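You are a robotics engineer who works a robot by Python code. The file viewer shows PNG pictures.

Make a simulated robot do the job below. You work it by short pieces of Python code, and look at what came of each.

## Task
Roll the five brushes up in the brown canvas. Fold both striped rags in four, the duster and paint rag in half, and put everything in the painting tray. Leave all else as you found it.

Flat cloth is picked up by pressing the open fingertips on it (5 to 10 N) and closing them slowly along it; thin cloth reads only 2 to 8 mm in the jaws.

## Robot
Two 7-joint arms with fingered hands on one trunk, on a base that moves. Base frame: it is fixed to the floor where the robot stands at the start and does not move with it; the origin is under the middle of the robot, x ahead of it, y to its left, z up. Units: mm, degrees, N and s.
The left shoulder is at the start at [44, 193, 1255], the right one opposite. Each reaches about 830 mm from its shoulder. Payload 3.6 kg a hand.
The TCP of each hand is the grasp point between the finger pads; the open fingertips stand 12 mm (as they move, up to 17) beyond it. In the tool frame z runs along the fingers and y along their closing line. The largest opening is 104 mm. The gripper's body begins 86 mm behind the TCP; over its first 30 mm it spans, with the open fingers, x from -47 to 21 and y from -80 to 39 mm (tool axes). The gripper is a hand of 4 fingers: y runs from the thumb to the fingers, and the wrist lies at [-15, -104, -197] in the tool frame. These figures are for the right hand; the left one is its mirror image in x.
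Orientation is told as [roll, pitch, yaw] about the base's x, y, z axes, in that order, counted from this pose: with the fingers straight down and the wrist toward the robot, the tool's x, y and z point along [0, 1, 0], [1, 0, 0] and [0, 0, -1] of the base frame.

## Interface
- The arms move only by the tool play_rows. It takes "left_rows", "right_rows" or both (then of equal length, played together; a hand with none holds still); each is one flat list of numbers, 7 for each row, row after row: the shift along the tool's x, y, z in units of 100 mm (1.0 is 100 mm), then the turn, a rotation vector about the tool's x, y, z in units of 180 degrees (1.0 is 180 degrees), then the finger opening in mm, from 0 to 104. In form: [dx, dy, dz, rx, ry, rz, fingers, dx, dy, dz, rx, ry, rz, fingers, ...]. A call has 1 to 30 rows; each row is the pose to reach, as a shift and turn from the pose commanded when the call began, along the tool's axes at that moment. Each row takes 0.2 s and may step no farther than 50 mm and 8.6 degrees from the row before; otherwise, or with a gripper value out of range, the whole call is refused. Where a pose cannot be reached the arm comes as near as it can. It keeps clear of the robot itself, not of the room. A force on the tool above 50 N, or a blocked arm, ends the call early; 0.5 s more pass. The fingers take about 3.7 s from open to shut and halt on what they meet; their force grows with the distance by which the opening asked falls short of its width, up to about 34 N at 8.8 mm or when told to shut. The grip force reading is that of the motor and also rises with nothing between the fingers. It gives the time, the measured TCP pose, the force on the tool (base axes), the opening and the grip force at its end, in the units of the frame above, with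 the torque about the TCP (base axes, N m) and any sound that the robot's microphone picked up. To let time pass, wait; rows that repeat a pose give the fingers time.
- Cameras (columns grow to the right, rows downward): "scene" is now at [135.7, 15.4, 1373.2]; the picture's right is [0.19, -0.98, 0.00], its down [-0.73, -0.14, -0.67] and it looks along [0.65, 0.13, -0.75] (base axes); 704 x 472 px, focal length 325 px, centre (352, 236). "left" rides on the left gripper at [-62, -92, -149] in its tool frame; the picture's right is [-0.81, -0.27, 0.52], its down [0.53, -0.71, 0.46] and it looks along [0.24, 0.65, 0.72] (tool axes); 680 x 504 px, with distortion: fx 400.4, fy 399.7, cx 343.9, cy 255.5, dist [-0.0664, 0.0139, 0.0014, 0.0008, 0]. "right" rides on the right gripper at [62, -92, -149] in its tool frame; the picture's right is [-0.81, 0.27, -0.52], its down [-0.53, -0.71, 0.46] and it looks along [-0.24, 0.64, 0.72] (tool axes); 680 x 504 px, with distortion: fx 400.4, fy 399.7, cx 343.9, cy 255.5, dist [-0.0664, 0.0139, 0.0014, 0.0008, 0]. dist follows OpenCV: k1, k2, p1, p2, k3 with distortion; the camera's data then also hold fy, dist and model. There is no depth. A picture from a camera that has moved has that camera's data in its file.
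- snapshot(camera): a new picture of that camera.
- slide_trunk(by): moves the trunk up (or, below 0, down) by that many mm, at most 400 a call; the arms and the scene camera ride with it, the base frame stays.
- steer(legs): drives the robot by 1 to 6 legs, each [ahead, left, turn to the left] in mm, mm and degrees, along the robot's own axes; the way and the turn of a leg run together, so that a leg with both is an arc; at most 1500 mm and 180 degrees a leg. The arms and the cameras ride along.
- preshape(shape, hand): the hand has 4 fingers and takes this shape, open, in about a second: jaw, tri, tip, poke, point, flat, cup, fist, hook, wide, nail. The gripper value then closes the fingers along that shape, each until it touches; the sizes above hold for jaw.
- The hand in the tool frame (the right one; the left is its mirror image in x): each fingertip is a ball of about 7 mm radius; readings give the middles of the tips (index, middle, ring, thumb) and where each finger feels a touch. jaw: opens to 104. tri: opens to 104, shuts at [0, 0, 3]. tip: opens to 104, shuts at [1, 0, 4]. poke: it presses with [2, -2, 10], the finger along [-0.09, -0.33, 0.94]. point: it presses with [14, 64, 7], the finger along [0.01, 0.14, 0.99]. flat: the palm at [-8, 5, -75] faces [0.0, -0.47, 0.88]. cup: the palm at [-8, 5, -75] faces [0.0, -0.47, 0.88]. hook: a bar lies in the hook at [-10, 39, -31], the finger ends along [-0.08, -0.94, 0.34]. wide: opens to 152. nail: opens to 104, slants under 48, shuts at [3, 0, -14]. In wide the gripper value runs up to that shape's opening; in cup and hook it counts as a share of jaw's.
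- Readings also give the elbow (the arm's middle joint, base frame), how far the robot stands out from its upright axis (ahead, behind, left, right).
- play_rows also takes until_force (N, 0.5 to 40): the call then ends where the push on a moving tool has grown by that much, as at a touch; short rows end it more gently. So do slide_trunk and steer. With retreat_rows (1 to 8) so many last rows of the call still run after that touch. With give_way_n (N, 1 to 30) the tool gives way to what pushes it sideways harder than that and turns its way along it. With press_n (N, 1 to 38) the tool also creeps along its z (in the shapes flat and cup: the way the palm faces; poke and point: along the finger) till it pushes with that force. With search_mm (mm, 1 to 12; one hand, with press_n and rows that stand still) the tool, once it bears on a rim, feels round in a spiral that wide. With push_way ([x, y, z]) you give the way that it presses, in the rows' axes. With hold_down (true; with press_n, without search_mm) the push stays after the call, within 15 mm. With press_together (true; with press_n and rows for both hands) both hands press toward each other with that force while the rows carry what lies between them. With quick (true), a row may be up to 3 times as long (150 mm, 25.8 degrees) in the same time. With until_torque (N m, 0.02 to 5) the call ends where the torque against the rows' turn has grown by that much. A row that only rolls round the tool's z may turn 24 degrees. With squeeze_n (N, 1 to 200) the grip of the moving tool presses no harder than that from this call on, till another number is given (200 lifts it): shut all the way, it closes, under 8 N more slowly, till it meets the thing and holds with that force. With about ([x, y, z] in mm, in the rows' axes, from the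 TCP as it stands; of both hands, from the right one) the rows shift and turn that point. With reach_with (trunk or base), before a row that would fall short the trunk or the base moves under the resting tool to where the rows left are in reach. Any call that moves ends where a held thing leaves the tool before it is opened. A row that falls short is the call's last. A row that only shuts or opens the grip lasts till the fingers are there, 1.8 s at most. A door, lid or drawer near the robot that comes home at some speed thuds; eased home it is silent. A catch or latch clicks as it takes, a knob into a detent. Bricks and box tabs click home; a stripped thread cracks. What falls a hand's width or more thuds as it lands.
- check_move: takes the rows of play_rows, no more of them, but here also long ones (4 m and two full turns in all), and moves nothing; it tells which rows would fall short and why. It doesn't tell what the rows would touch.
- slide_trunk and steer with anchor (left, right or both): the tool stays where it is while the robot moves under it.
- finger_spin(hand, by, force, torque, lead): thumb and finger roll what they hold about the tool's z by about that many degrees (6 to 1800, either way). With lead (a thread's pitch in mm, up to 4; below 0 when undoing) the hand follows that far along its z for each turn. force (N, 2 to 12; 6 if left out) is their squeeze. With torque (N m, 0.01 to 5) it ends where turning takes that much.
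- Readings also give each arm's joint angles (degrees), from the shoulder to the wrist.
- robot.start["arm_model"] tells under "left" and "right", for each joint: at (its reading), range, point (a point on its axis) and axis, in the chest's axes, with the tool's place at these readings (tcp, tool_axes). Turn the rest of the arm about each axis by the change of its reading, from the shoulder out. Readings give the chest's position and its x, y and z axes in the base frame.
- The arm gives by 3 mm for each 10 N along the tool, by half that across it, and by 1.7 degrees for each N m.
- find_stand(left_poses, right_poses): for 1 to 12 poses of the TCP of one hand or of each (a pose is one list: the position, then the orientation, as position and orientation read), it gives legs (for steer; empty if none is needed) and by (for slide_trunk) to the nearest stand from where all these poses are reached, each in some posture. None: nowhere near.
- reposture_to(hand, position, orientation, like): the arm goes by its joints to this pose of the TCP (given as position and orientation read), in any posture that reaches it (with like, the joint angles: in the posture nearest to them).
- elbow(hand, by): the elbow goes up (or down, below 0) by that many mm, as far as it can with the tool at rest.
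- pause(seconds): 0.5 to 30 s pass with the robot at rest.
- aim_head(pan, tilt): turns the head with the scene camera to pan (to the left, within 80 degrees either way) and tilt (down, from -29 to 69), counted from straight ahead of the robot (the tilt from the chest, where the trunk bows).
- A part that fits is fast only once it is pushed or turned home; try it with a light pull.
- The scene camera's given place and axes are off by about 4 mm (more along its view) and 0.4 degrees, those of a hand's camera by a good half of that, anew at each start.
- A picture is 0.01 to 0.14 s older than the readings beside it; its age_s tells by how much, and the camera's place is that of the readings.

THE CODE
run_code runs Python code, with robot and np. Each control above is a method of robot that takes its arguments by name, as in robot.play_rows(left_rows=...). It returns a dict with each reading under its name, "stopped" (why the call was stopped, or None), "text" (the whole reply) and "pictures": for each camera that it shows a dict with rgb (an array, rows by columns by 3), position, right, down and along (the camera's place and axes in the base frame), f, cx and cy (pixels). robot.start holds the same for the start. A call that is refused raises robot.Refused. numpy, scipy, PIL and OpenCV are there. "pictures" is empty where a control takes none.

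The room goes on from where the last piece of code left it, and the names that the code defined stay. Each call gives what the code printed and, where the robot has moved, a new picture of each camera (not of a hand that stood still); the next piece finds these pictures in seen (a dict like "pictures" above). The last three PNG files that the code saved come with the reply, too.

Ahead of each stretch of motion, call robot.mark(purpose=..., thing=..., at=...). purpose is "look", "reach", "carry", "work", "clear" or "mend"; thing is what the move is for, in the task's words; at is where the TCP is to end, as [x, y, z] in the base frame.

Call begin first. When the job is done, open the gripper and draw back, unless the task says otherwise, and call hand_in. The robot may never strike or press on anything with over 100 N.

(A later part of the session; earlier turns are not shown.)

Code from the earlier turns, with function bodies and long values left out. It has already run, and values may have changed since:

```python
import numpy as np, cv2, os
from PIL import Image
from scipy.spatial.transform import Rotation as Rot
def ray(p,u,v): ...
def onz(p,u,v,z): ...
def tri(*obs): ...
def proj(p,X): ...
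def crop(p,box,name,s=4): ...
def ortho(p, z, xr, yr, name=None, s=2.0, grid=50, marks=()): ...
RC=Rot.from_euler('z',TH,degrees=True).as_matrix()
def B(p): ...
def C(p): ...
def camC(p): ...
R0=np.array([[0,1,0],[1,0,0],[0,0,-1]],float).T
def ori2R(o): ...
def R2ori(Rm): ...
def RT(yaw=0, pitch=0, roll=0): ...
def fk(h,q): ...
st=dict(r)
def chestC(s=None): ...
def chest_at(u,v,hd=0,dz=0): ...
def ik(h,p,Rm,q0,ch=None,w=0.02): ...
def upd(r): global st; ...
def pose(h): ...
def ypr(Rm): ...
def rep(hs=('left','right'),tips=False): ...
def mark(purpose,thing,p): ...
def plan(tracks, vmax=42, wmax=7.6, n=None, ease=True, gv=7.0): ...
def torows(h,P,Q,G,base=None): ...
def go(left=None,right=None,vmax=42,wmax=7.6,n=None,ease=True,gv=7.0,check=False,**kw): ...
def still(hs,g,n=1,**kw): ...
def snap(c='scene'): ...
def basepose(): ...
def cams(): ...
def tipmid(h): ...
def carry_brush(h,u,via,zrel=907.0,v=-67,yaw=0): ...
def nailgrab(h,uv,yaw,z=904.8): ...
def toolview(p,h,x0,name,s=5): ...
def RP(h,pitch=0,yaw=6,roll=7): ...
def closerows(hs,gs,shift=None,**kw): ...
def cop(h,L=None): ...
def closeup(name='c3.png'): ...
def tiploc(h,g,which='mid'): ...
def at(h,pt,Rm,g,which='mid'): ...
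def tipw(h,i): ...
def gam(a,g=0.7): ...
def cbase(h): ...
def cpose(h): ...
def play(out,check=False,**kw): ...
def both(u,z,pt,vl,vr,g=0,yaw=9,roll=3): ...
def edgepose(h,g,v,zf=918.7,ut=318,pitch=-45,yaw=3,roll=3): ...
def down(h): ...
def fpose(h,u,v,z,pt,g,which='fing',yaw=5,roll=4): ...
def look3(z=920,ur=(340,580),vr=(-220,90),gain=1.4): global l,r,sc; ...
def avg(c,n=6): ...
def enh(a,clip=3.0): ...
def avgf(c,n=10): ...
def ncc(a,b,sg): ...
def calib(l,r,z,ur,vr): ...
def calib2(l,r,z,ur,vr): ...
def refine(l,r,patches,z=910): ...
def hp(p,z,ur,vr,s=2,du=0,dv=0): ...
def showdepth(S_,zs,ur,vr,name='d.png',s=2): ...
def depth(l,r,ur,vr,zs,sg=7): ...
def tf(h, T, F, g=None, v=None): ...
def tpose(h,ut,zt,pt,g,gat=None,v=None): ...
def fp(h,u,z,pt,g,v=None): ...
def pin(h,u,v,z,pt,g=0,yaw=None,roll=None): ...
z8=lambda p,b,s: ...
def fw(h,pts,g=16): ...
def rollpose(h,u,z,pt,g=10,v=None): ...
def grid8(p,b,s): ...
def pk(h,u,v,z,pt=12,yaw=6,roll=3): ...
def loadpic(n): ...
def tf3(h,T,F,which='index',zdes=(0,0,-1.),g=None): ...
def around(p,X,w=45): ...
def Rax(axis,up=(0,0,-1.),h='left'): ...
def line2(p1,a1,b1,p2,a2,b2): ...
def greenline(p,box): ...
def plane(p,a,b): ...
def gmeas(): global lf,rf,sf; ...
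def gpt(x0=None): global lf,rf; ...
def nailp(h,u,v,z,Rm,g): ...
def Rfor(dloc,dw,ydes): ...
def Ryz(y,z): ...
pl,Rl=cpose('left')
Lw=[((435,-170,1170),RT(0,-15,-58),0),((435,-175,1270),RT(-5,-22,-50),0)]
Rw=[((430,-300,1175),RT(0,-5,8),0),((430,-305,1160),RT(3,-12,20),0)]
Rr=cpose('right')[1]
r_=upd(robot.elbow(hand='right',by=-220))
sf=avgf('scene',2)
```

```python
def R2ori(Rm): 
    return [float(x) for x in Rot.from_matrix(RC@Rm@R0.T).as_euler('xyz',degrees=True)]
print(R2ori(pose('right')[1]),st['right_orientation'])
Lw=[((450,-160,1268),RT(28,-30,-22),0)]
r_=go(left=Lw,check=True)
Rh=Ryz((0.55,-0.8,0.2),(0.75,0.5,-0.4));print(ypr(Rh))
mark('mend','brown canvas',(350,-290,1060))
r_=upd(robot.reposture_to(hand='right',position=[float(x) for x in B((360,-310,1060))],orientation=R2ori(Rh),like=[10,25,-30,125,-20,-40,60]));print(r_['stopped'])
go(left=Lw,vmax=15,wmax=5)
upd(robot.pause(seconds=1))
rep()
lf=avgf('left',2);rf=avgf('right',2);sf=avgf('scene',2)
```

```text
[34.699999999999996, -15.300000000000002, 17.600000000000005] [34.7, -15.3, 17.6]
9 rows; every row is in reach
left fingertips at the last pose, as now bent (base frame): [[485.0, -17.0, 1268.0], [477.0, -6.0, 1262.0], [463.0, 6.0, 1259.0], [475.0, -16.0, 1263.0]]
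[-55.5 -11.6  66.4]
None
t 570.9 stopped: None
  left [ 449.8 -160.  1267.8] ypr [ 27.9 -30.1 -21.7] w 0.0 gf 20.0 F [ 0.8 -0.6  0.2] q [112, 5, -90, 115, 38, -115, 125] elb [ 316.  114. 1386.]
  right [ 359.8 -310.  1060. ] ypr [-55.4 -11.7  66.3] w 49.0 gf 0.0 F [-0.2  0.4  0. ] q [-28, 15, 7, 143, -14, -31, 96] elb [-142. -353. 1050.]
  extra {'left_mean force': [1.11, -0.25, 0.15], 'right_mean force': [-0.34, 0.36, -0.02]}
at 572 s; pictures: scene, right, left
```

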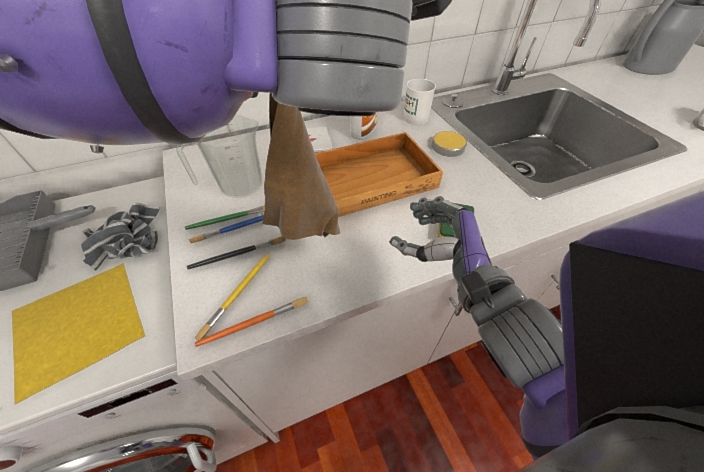

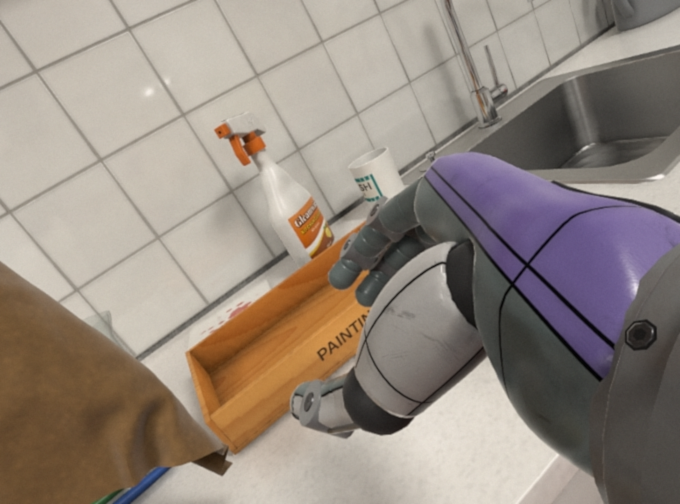

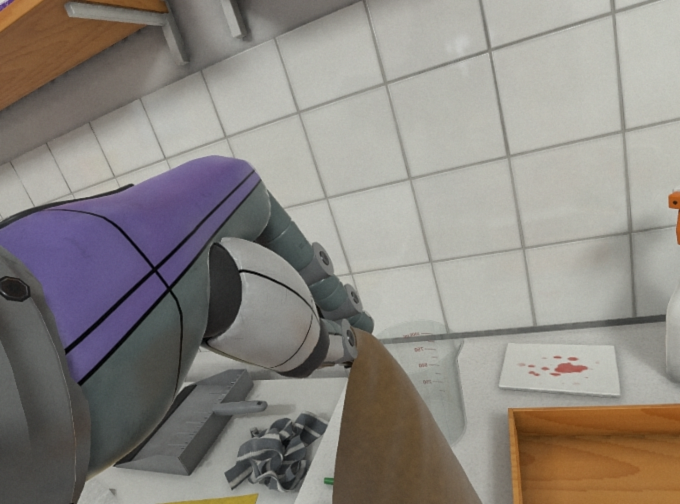

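```python
Image.fromarray(np.hstack([grid8(sf,(245,140,355,255),8),grid8(rf,(0,274,250,504),4)])).save('a.png')
```

```text
at 572 s; pictures: a.png
```

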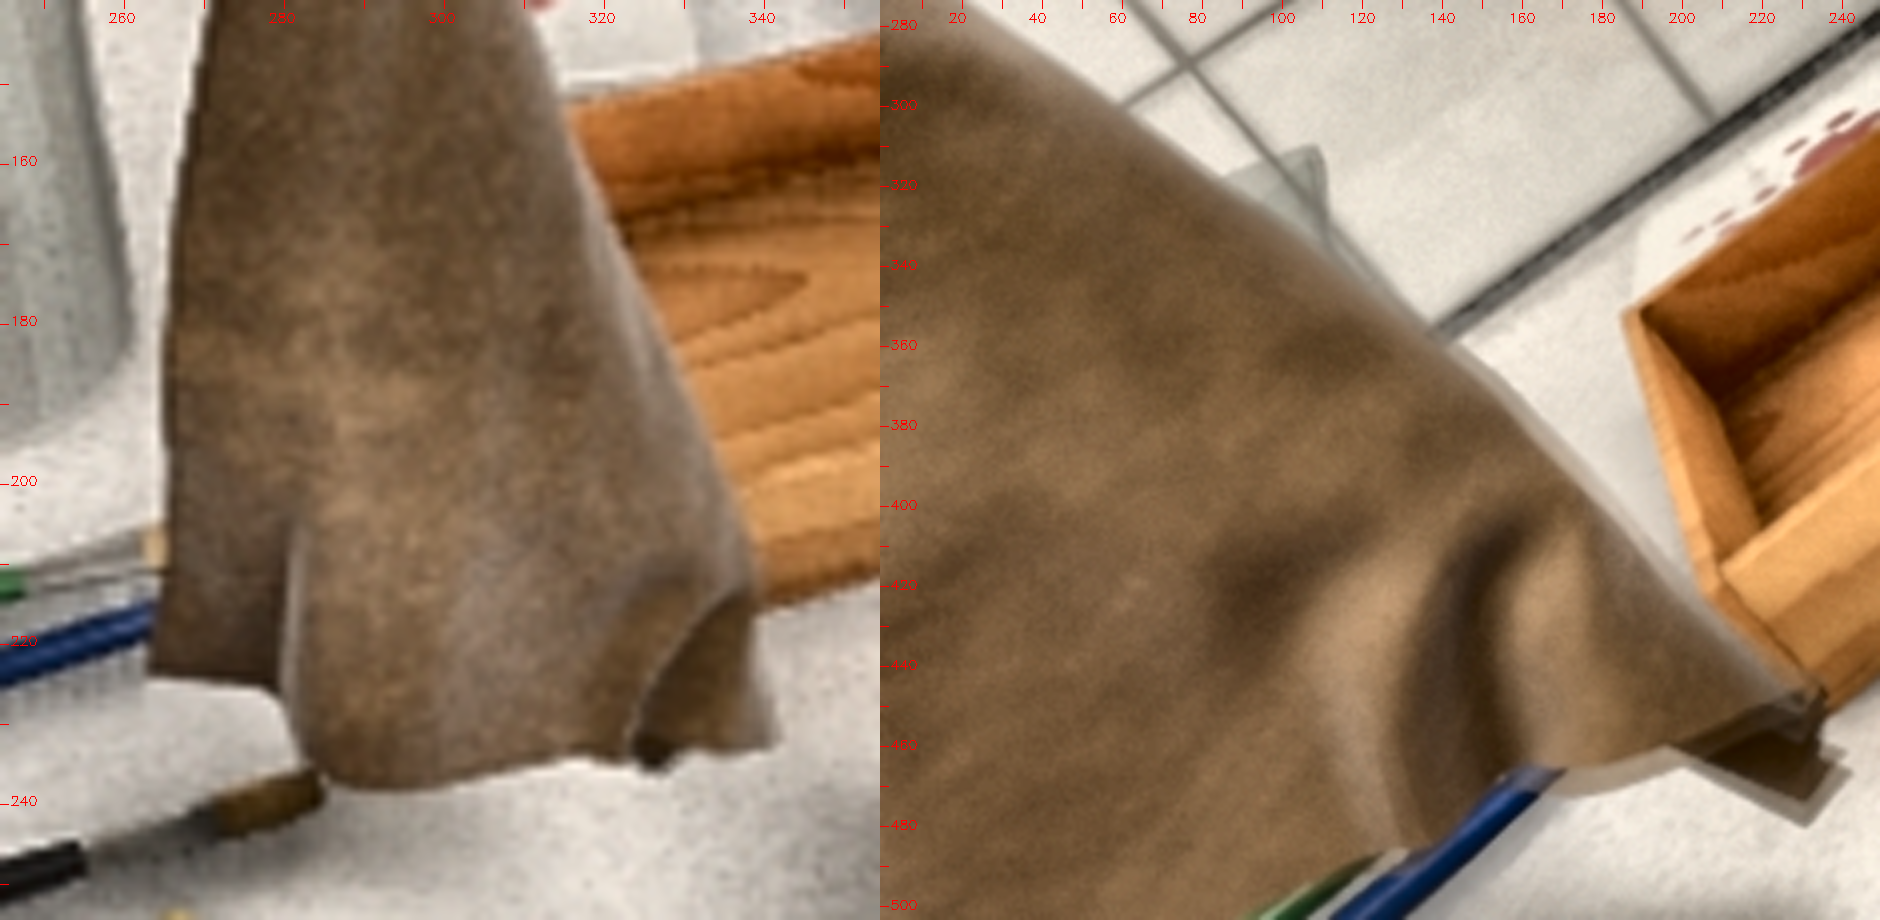

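```python
RA=Ryz((-0.1,-0.95,0.3),(0.9,-0.15,-0.3));print(RA.round(2),ypr(RA))
r_=go(left=[((510,-140,1255),RA,0)],check=True)
```

```text
[[ 0.34 -0.1   0.93]
 [ 0.25 -0.95 -0.19]
 [ 0.91  0.3  -0.3 ]] [-96.  -17.4  71.6]
16 rows; every row is in reach
left fingertips at the last pose, as now bent (base frame): [[533.0, 17.0, 1249.0], [537.0, 23.0, 1263.0], [536.0, 31.0, 1279.0], [532.0, 27.0, 1255.0]]
at 574 s; pictures: scene
```

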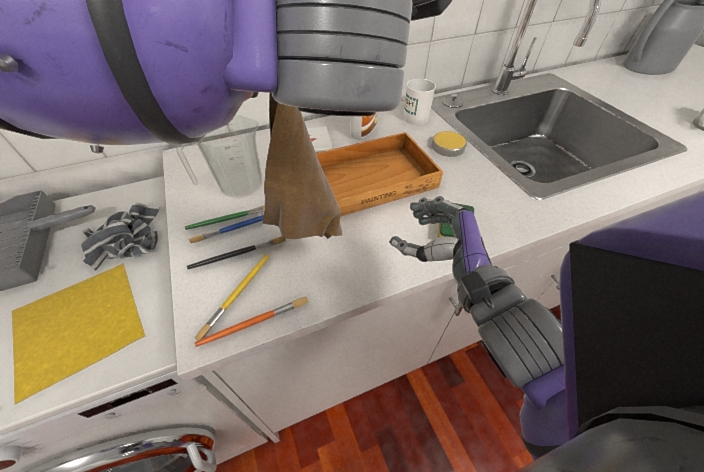

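```python
mark('mend','brown canvas',(490,-185,1275))
go(left=[((490,-185,1275),RA,0)],vmax=15,wmax=6)
upd(robot.pause(seconds=1.5))
rep()
lf=avgf('left',2);rf=avgf('right',2);sf=avgf('scene',2)
```

```text
t 580.2 stopped: None
  left [ 490.3 -184.1 1275. ] ypr [-95.9 -17.7  71.6] w 0.0 gf 19.4 F [ 2.5  0.5 -0.2] q [135, 18, -128, 121, -13, -47, 75] elb [ 265.  190. 1478.]
  right [ 359.8 -310.  1060. ] ypr [-55.4 -11.7  66.3] w 49.0 gf 0.1 F [-0.2  0.1 -0.3] q [-28, 15, 7, 143, -14, -31, 96] elb [-142. -353. 1050.]
  extra {'left_mean force': [2.06, 1.15, -0.27], 'right_mean force': [-0.24, -0.03, -0.17]}
at 580 s; pictures: scene, left
```

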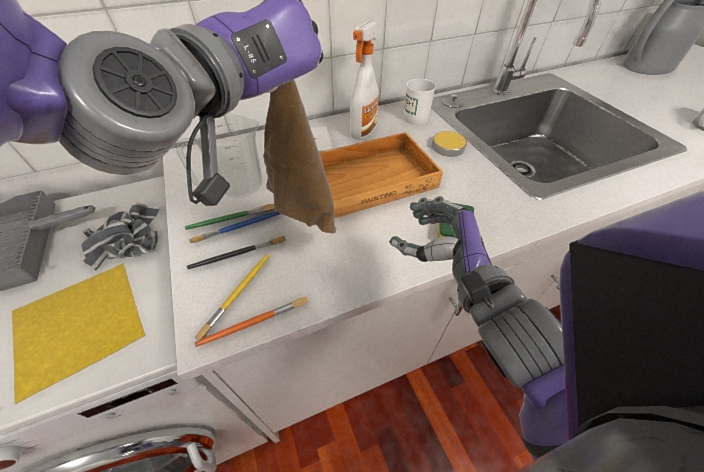

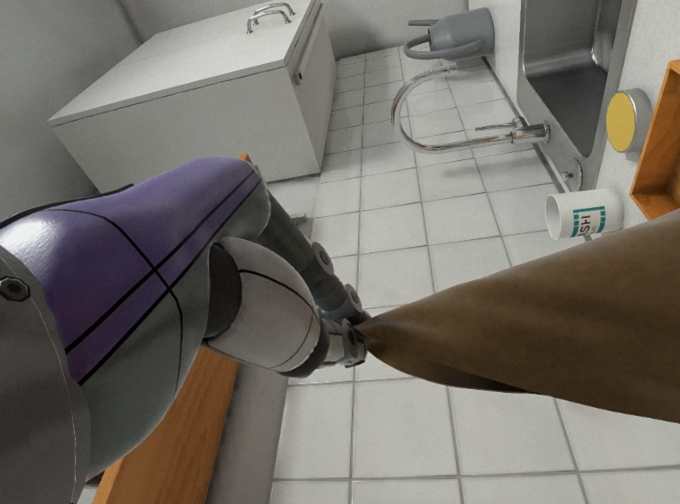

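```python
Image.fromarray(np.hstack([grid8(sf,(245,130,355,245),8),grid8(rf,(0,274,280,504),4)])).save('a.png')
print(tri((sf,333,233),(rf,235,430)))
```

```text
(array([ 457.1, -223.4,  985.5]), [8.9, 8.9])
at 580 s; pictures: a.png
```

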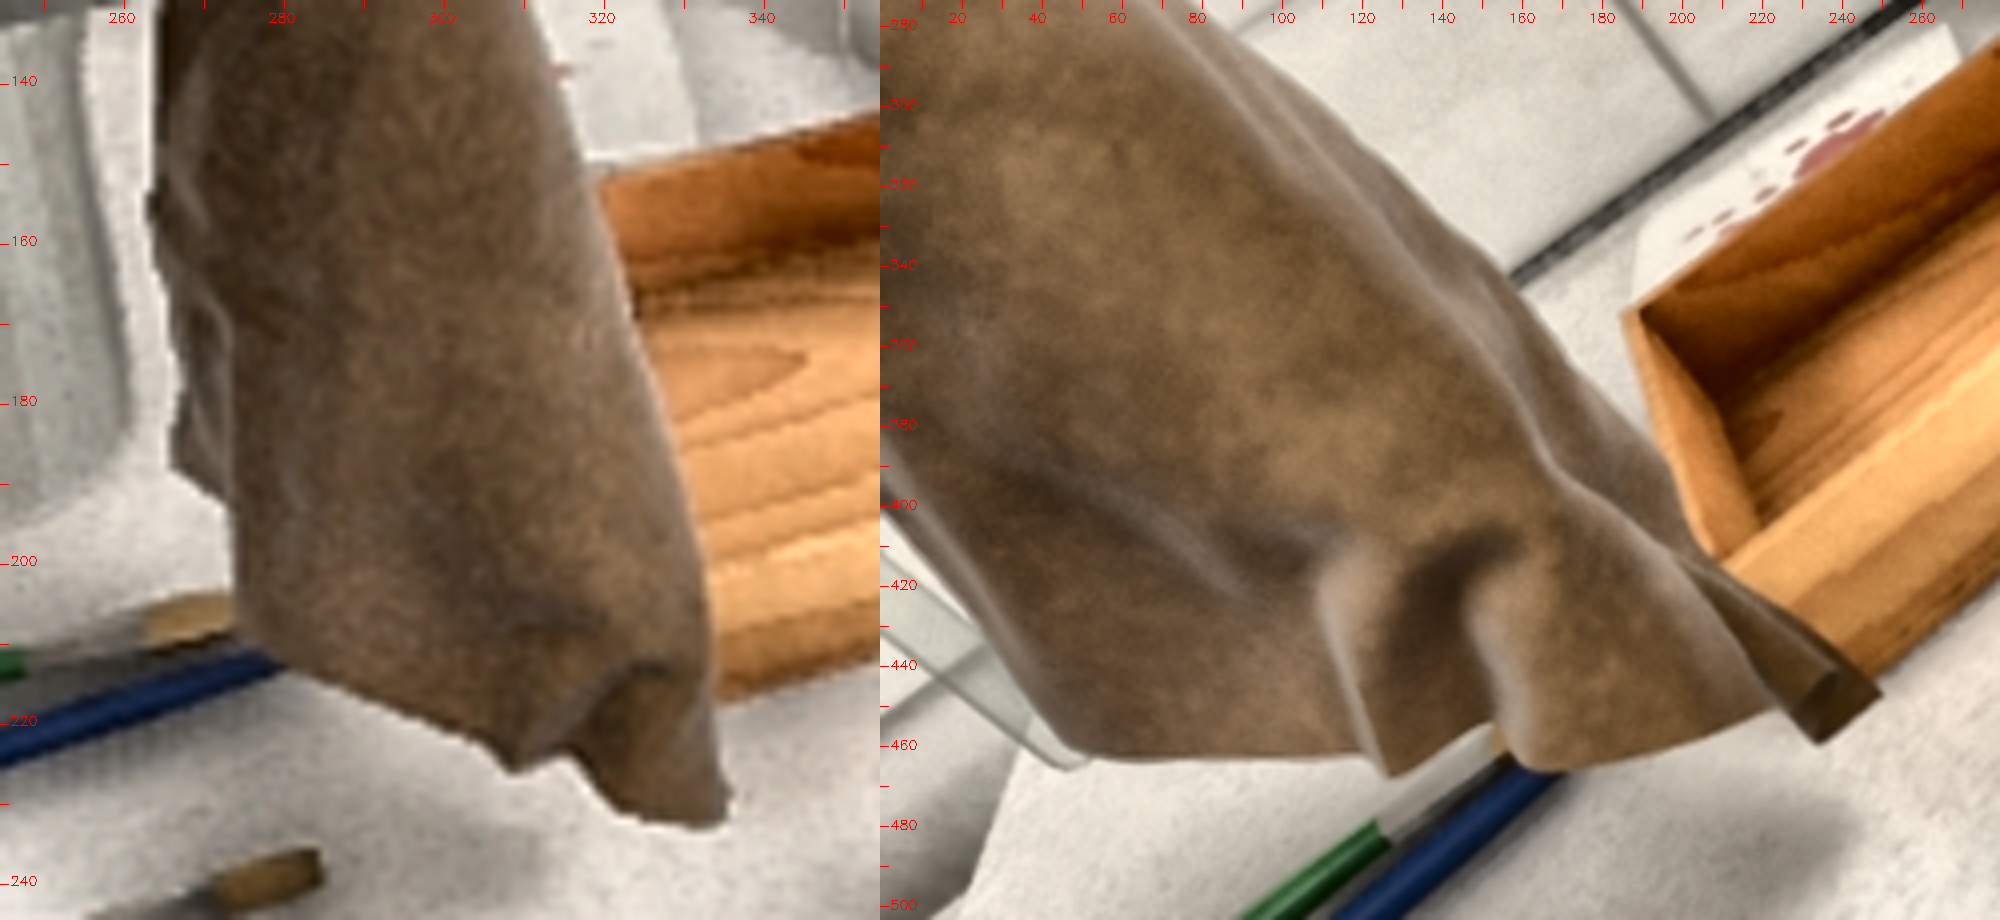

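```python
for dz in (30,45,60):
    X=np.array([490,-184,1275-dz]);print(dz,proj(sf,X).round(),proj(lf,X).round())
Rr_=Ryz((0.85,-0.5,0.1),(0.5,0.85,-0.12));G_=np.array([489,-184,1237.]);P_=G_-Rr_@np.array([0,0,-2.])
W=[((400,-320,1150),Ryz((0.7,-0.65,0.15),(0.62,0.7,-0.25)),55),(P_-Rr_[:,2]*60,Rr_,60),(P_,Rr_,60)]
r_=go(right=W,check=True)
mark('mend','brown canvas',P_)
go(right=W[:2],vmax=28)
rep()
lf=avgf('left',2);rf=avgf('right',2);sf=avgf('scene',2)
```

```text
30 [[287.  79.]] [[414. 327.]]
45 [[289.  91.]] [[448. 324.]]
60 [[291. 102.]] [[483. 321.]]
9 rows; every row is in reach
right fingertips at the last pose, as now bent (base frame): [[554.0, -27.0, 1246.0], [555.0, -30.0, 1229.0], [556.0, -36.0, 1214.0], [491.0, -15.0, 1233.0]]
t 583.1 stopped: None
  left [ 490.5 -184.3 1274.7] ypr [-95.9 -17.7  71.6] w 0.0 gf 20.1 F [ 2.3  0.2 -0.2] q [135, 18, -128, 121, -13, -47, 75] elb [ 265.  189. 1478.]
  right [ 459.8 -232.8 1244.4] ypr [-30.6  -5.8  83.2] w 57.7 gf 0.0 F [-0.4  0.1  0.1] q [14, 50, -5, 137, 26, -38, 112] elb [  65. -508. 1111.]
  extra {"right joints allow a turn about the tool's z of": [100.0, -360.0]}
at 583 s; pictures: scene, right
```

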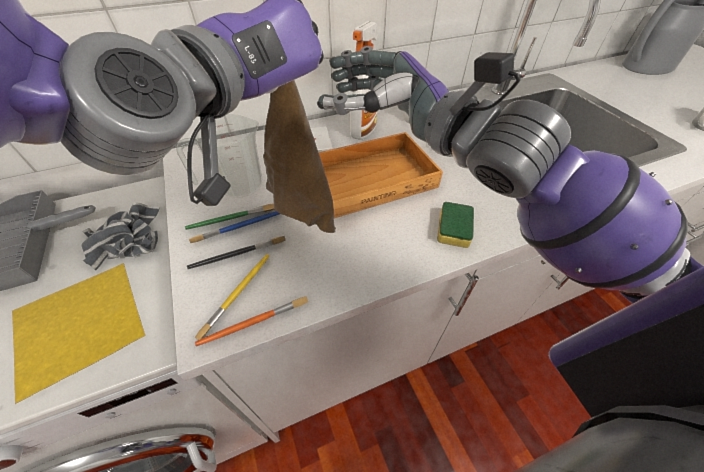

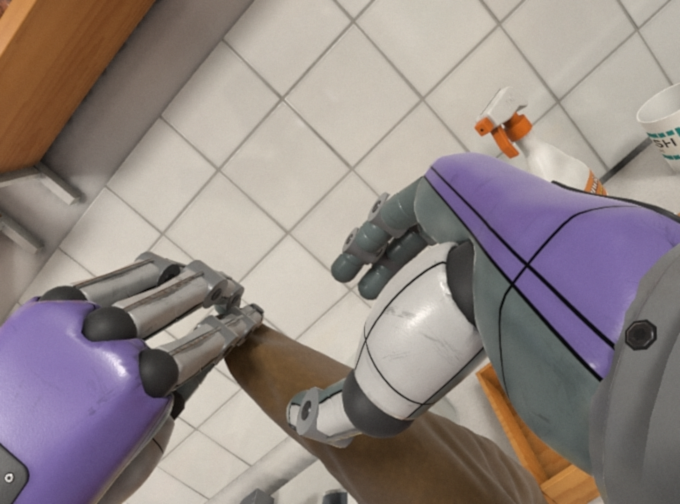

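```python
go(right=[(P_+[2,0,-1],Rr_,56)],vmax=18)
still('right',0,5,squeeze_n=20)
rep(tips=True)
lf=avgf('left',2);rf=avgf('right',2)
Image.fromarray(np.hstack([grid8(lf,(300,200,560,440),3),grid8(rf,(220,220,480,460),3)])).save('a.png')
```

```text
t 588.6 stopped: None
  left [ 490.3 -184.4 1275. ] ypr [-95.9 -17.7  71.6] w 0.0 gf 19.6 F [ 2.1  0.3 -0.3] q [135, 18, -128, 121, -13, -47, 75] elb [ 265.  189. 1478.]
    tips [[-5.9, 4.7, 4.3], [10.3, 3.4, 3.6], [27.2, -0.2, 0.6], [2.2, -4.0, 3.1]] -> [[491.9, -191.2, 1269.8], [496.9, -185.7, 1284.3], [500.3, -177.4, 1299.3], [494.4, -180.7, 1274.8]] {}
  right [ 491.9 -183.  1235.2] ypr [-30.6  -5.8  83.2] w 0.0 gf 20.4 F [-0.4  0.1 -0.1] q [25, 38, -16, 132, 18, -44, 109] elb [ 113. -457. 1079.]
    tips [[7.8, 3.8, 5.6], [-8.6, 0.8, 4.7], [-26.3, 0.4, 0.1], [1.7, -7.0, 4.0]] -> [[497.9, -179.0, 1242.6], [495.3, -180.8, 1226.2], [493.0, -187.2, 1209.2], [488.0, -175.8, 1235.7]] {}
  extra {'left_mean force': [2.01, 0.95, -0.23], 'right_mean force': [-0.42, 0.03, -0.07], "right joints allow a turn about the tool's z of": [110.0, -360.0]}
at 590 s; pictures: scene, right, a.png
```

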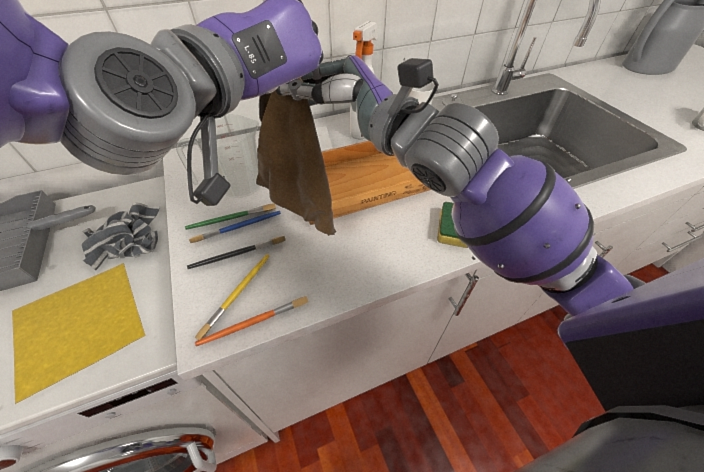

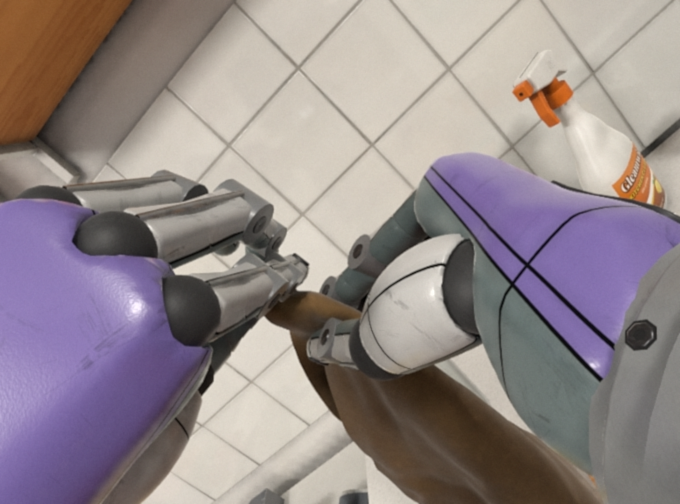

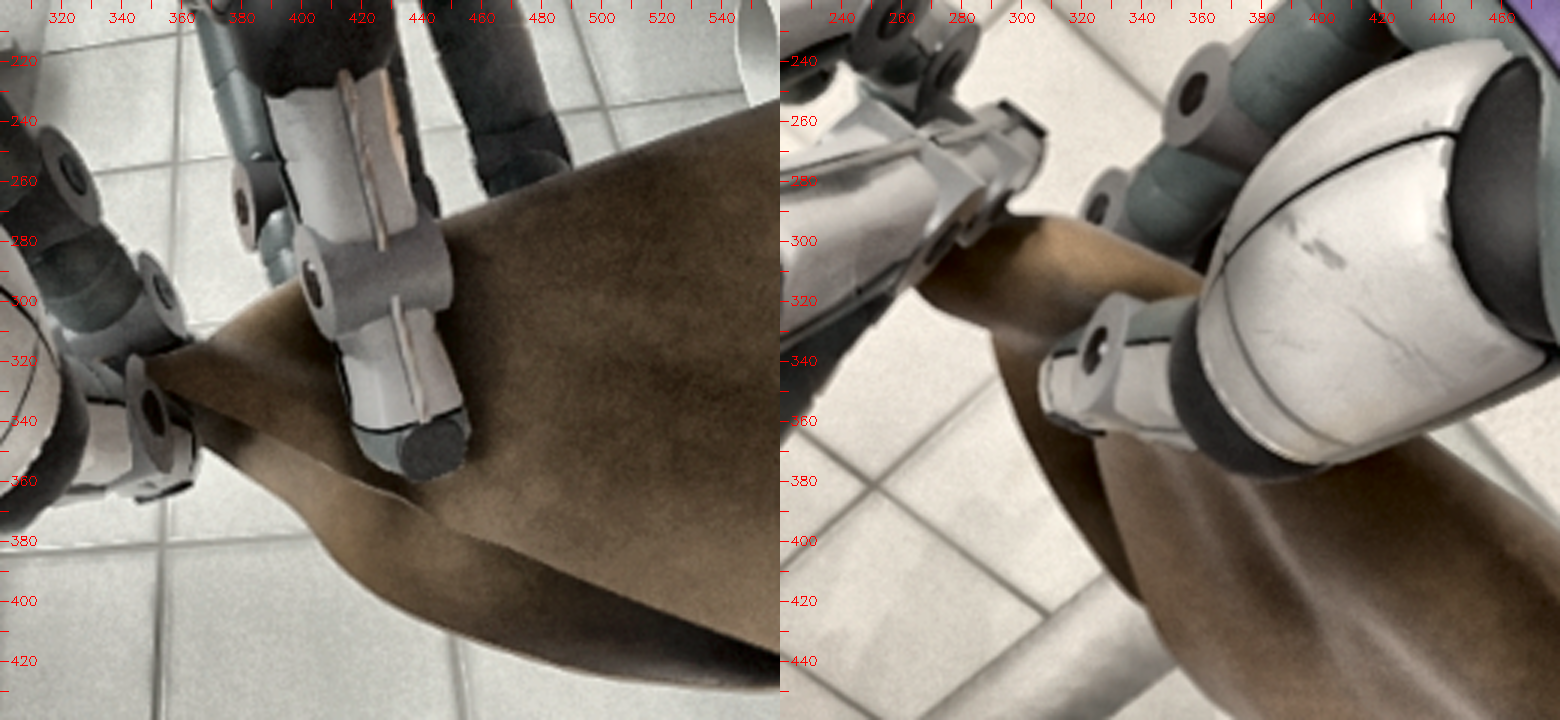

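```python
pl,Rl=cpose('left');pr,Rr=cpose('right')
mark('clear','brown canvas',(440,-90,1280))
R2=Ryz((1,0.1,0.1),(-0.1,0.95,-0.2))
go(left=[(pl+[0,0,4],Rl,20),(pl+[-22,8,22],Rl,34),((440,-100,1285),Rl,40)],right=[(None,None,0),(pr+[0,-6,-2],None,0),((460,-240,1232),R2,0)],vmax=22,wmax=6,gv=9)
Rs=Ryz((0.97,0.1,0.2),(0.15,-0.93,-0.35))
mark('mend','brown canvas',(440,-80,1050))
r_=upd(robot.reposture_to(hand='left',position=[float(x) for x in B((440,-70,1055))],orientation=R2ori(Rs),like=[20,25,-40,105,-10,-25,95]));print(r_['stopped'])
rep()
lf=avgf('left',2);rf=avgf('right',2);sf=avgf('scene',2)
```

```text
None
t 597.0 stopped: None
  left [ 440.1  -69.7 1054.6] ypr [  5.8 -11.3 -69.5] w 39.2 gf 0.1 F [2.  0.5 0. ] q [32, 47, -53, 116, 0, -14, 116] elb [ 120.  327. 1106.]
  right [ 460.1 -240.  1232.5] ypr [ 5.8 -5.4 78.4] w 0.0 gf 20.4 F [-0.5  0.2  0.1] q [36, 63, -22, 107, 129, -37, 21] elb [ 108. -544. 1189.]
at 598 s; pictures: scene, right, left
```

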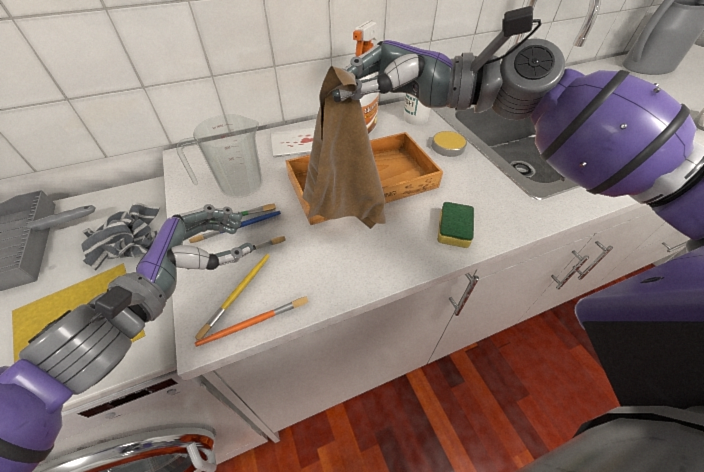

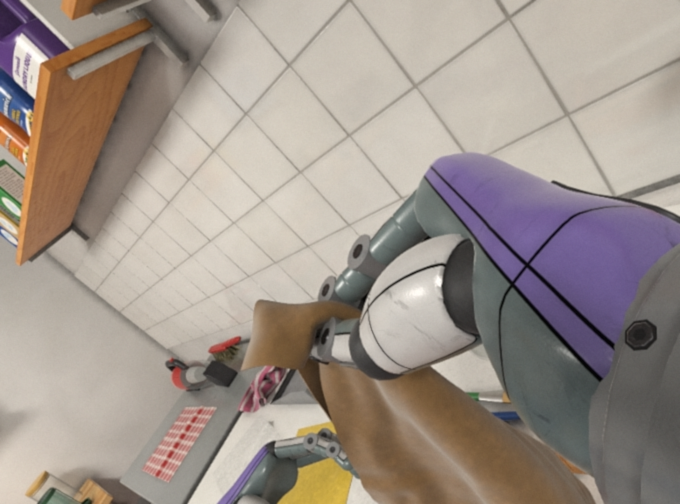

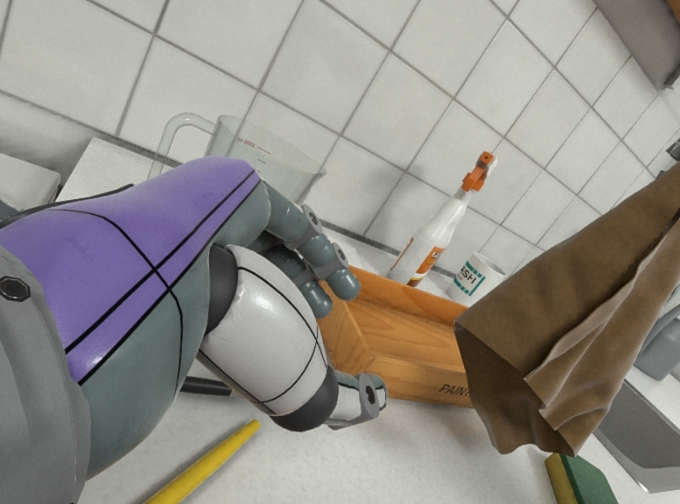

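```python
Image.fromarray(np.hstack([grid8(lf,(430,200,680,470),3.6),grid8(sf,(290,120,398,240),8.1)])).save('a.png')
```

```text
at 598 s; pictures: a.png
```

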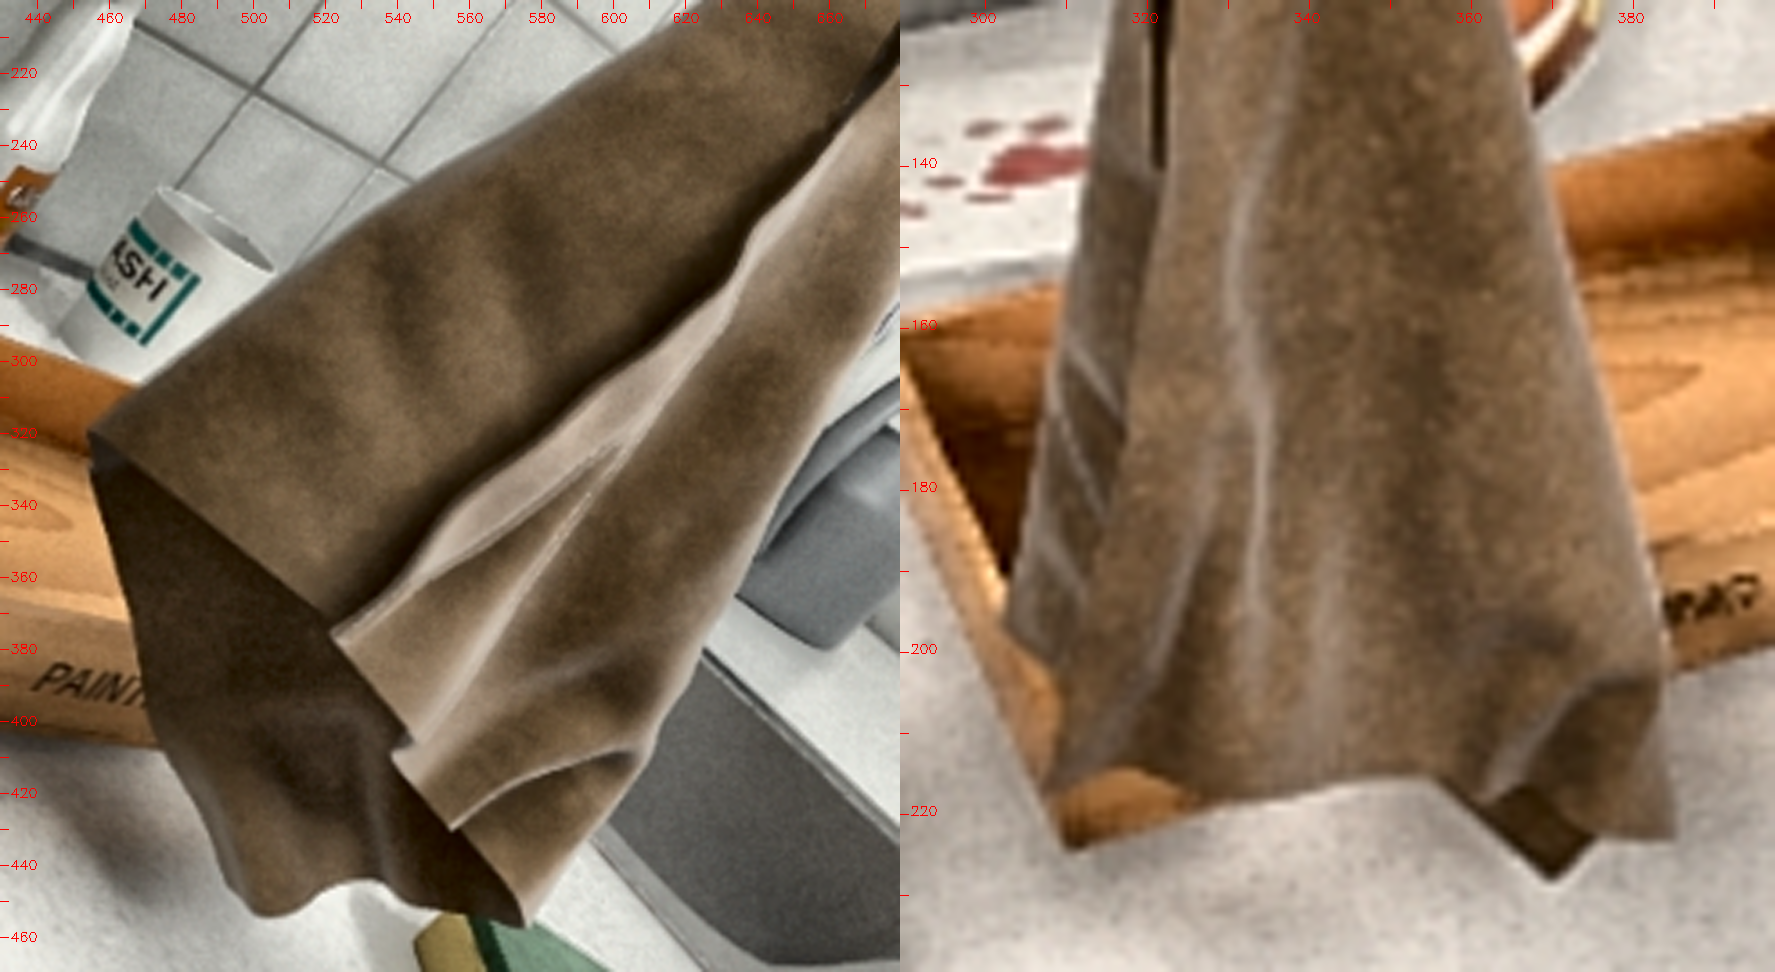

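```python
N_=tri((lf,522,376),(sf,308,217));print(N_)
print('far',tri((lf,455,320),(sf,303,197)))
print('edge up',tri((lf,560,338),(sf,314,190)),tri((lf,632,280),(sf,321,150)))
print('bottom',tri((lf,540,410),(sf,330,219)),tri((lf,555,430),(sf,362,219)),tri((lf,575,456),(sf,385,223)),tri((lf,503,454),(sf,370,228)))
```

```text
(array([ 419.7, -171.2, 1069.6]), [2.4, 2.4])
far (array([ 483.3, -179.7, 1054.1]), [1.0, 1.0])
edge up (array([ 433.2, -190.4, 1098.7]), [8.4, 8.4]) (array([ 440.7, -211.7, 1151.4]), [14.4, 14.4])
bottom (array([ 415.3, -204.2, 1053.9]), [4.2, 4.2]) (array([ 419.4, -259.7, 1030.5]), [2.1, 2.1]) (array([ 410.1, -298.6, 1014.7]), [1.8, 1.8]) (array([ 442.6, -287.3,  971. ]), [2.8, 2.8])
at 598 s; pictures: none, as the robot has not moved
```

```python
Gc=np.array([419,-189,1077.]);Rs=Ryz((0.97,0.05,-0.05),(0.05,-0.95,-0.3))
Pc=Gc-Rs@np.array([0,3,3.])
mark('mend','brown canvas',Pc)
go(left=[(Pc-Rs[:,2]*50,Rs,28),(Pc-Rs[:,2]*20,Rs,24),(Pc,Rs,22)],vmax=16,gv=6)
rep(['left'],tips=True)
lf=avgf('left',2);sf=avgf('scene',2)
Image.fromarray(np.hstack([grid8(lf,(280,220,480,420),4),grid8(sf,(270,170,350,250),10)])).save('a.png')
```

```text
t 600.6 stopped: None
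  left [ 416.2 -187.  1077.7] ypr [  3.    2.6 -72.3] w 22.8 gf 0.0 F [ 2.2  0.6 -0.1] q [42, 32, -62, 117, 11, -34, 116] elb [ 179.  258. 1086.]
    tips [[-6.7, 17.9, 4.4], [11.4, 17.9, 4.2], [27.0, 18.4, 1.4], [0.2, -18.8, 3.1]] -> [[434.7, -192.3, 1081.9], [433.6, -186.6, 1064.8], [433.1, -179.2, 1050.7], [397.6, -190.9, 1077.4]] {}
  extra {"left joints allow a turn about the tool's z of": [360.0, -130.0]}
at 602 s; pictures: scene, left, a.png
```

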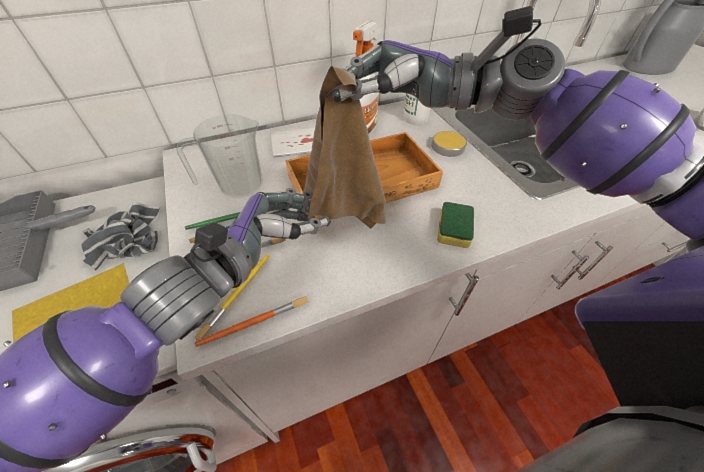

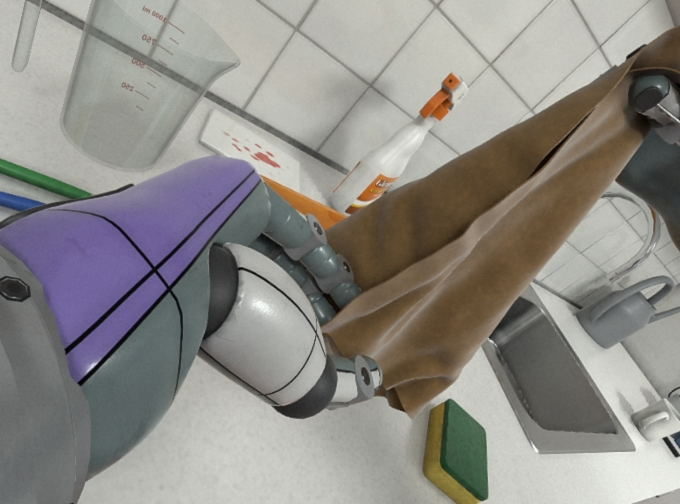

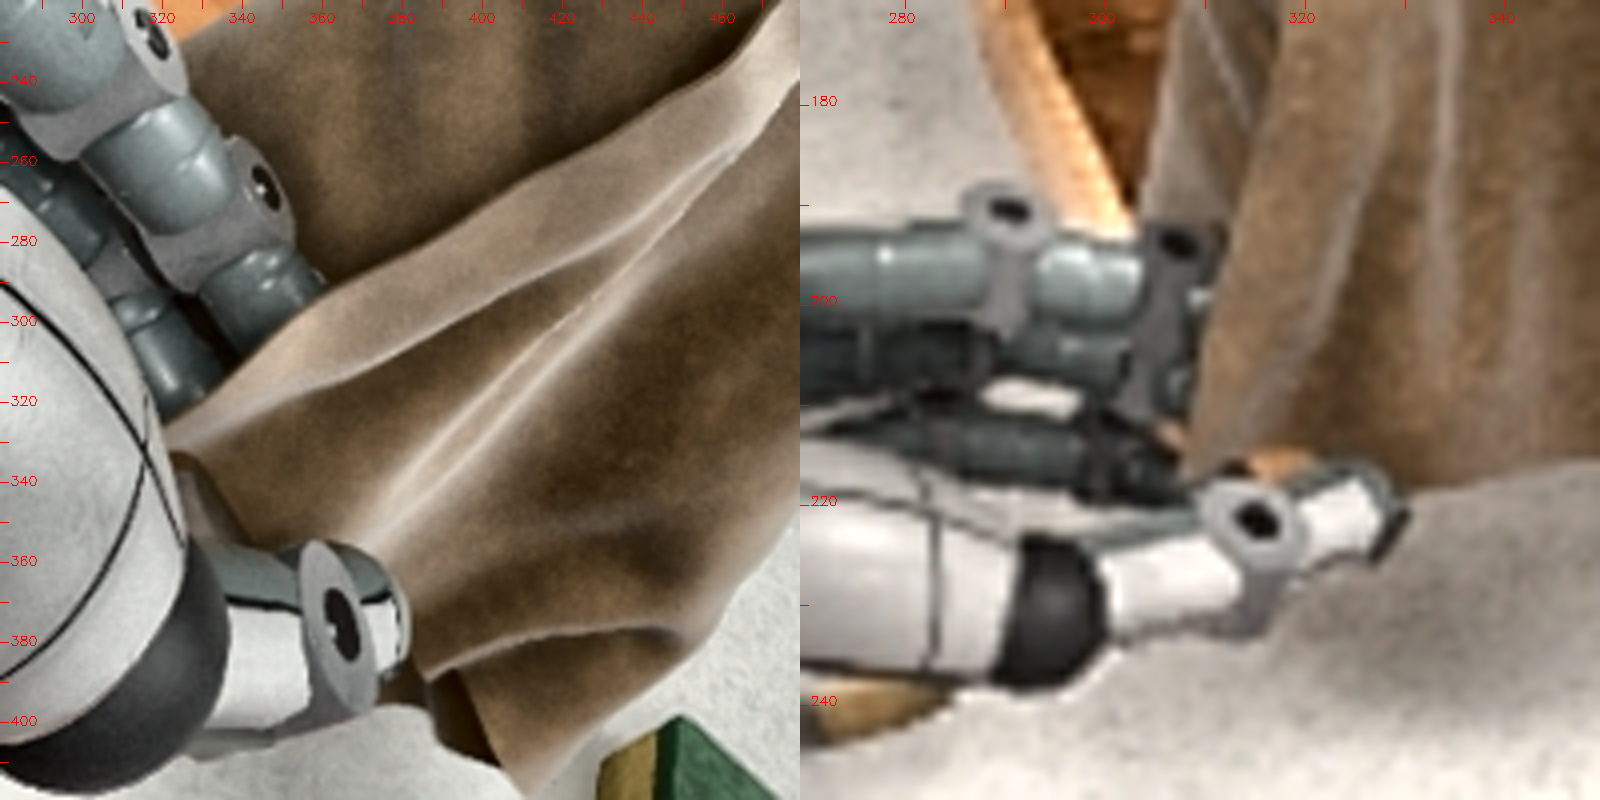

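```python
pl,Rl=cpose('left')
go(left=[(pl+Rl[:,2]*4+[2,0,1],Rl,14)],gv=6,ease=False)
still('left',0,4,squeeze_n=20)
if st['stopped']: still('left',0,3)
rep(['left'],tips=True)
mark('mend','brown canvas',(420,-150,1120))
go(left=[((410,-165,1095),RT(0,-8,-62),0),((415,-150,1125),RT(0,-15,-45),0)],right=[((450,-255,1220),None,0),((440,-285,1205),RT(0,-12,62),0)],vmax=12)
rep()
lf=avgf('left',2);sf=avgf('scene',2)
```

```text
t 606.8 stopped: None
  left [ 417.8 -190.6 1078.3] ypr [  3.    2.6 -72.4] w 0.0 gf 19.4 F [2.1 0.5 0.5] q [42, 31, -62, 117, 11, -34, 116] elb [ 181.  254. 1085.]
    tips [[-7.1, 3.3, 3.8], [12.7, -0.4, 3.9], [27.7, 0.3, -0.6], [1.5, -5.0, 3.4]] -> [[421.7, -196.1, 1083.8], [416.8, -190.5, 1065.0], [416.5, -181.7, 1052.1], [412.9, -193.6, 1076.1]] {}
  extra {'left_mean force': [1.76, 1.2, -0.01], 'right_mean force': [-0.32, 0.03, 0.01], "left joints allow a turn about the tool's z of": [340.0, -130.0]}
t 609.0 stopped: None
  left [ 414.5 -150.3 1124.9] ypr [ -0.  -14.9 -45.2] w 0.0 gf 19.9 F [ 1.4 -0.6  0.1] q [60, 36, -68, 131, 14, -61, 101] elb [ 229.  276. 1150.]
  right [ 440.3 -285.4 1204.8] ypr [  0.3 -12.1  61.7] w 0.0 gf 20.2 F [-0.2  0.1  0. ] q [18, 79, -12, 116, 126, -26, 14] elb [  55. -576. 1250.]
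  extra {"left joints allow a turn about the tool's z of": [340.0, -100.0], "right joints allow a turn about the tool's z of": [160.0, -170.0]}
at 610 s; pictures: scene, right, left
```

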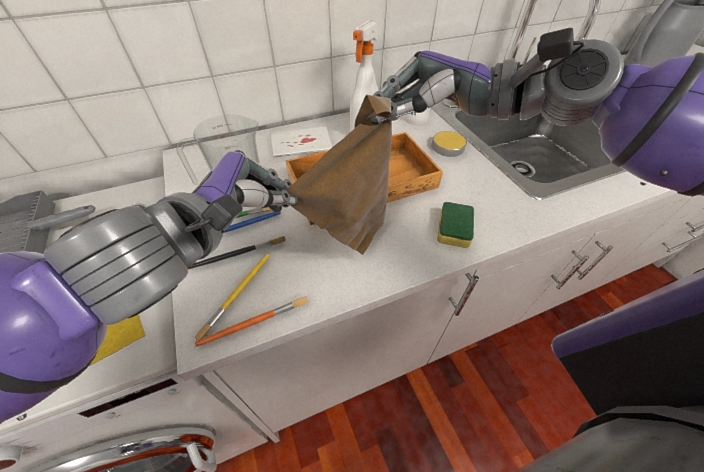

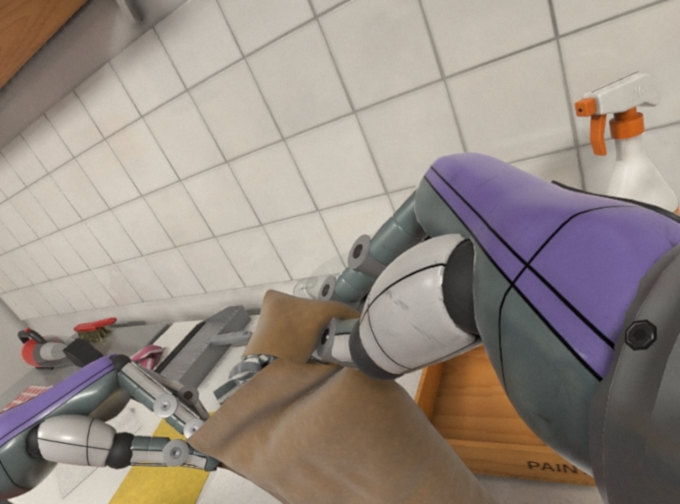

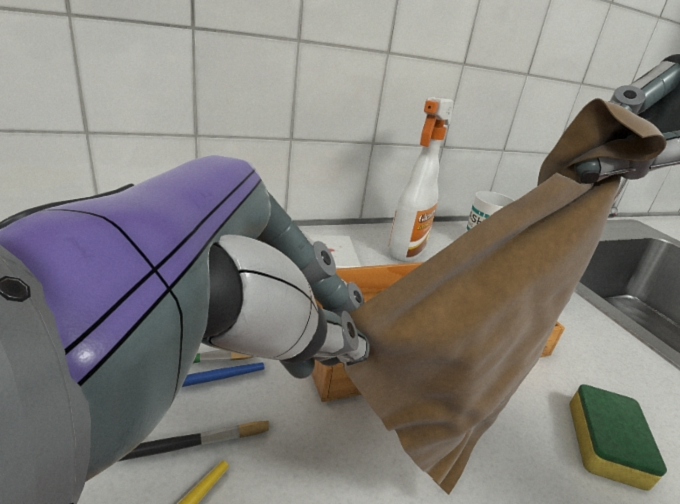

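```python
from PIL import Image
rep(['left','right'])
ps={c:snap(c) for c in ('scene','left','right')}
for c in ps: Image.fromarray(ps[c]['rgb']).save(f'cur_{c}.png')
```

```text
t 609.0 stopped: None
  left [ 414.5 -150.3 1124.9] ypr [ -0.  -14.9 -45.2] w 0.0 gf 19.9 F [ 1.4 -0.6  0.1] q [60, 36, -68, 131, 14, -61, 101] elb [ 229.  276. 1150.]
  right [ 440.3 -285.4 1204.8] ypr [  0.3 -12.1  61.7] w 0.0 gf 20.2 F [-0.2  0.1  0. ] q [18, 79, -12, 116, 126, -26, 14] elb [  55. -576. 1250.]
  extra {"left joints allow a turn about the tool's z of": [340.0, -100.0], "right joints allow a turn about the tool's z of": [160.0, -170.0]}
at 612 s; pictures: cur_scene.png, cur_left.png, cur_right.png
```

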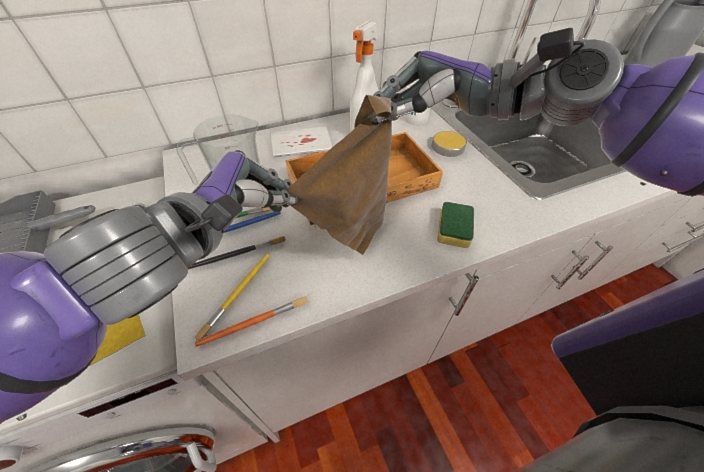

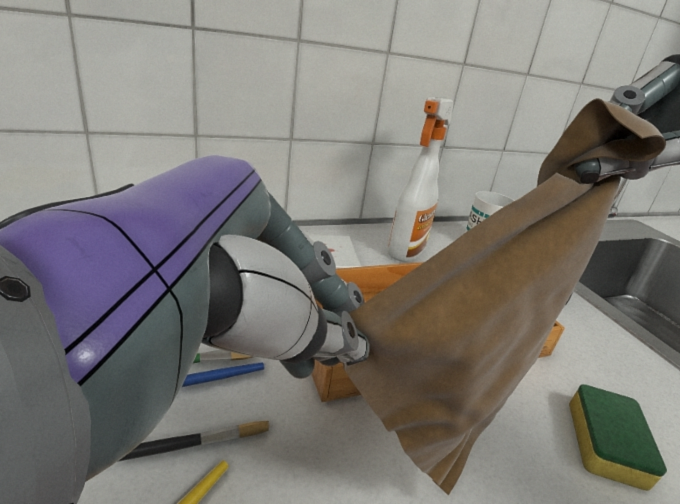

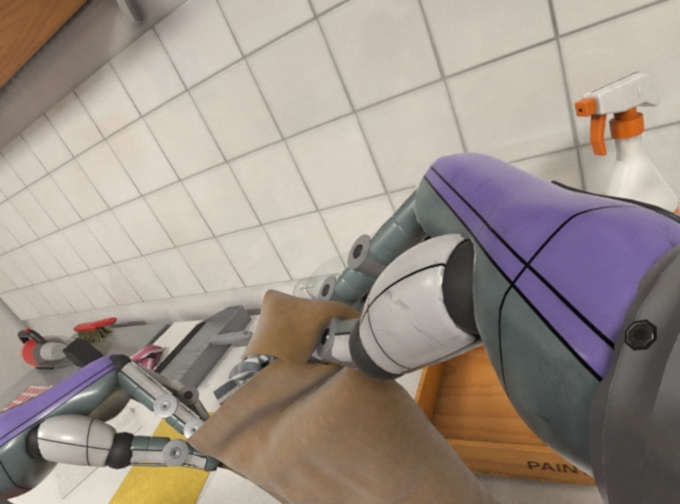

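```python
pl=avgf('left',6);pr=avgf('right',6);sc=avgf('scene',6)
Image.fromarray(grid8(pl,(320,80,680,504),2.4)).save('a.png')
Image.fromarray(grid8(sc,(260,70,430,270),5)).save('b.png')
```

```text
at 612 s; pictures: a.png, b.png
```

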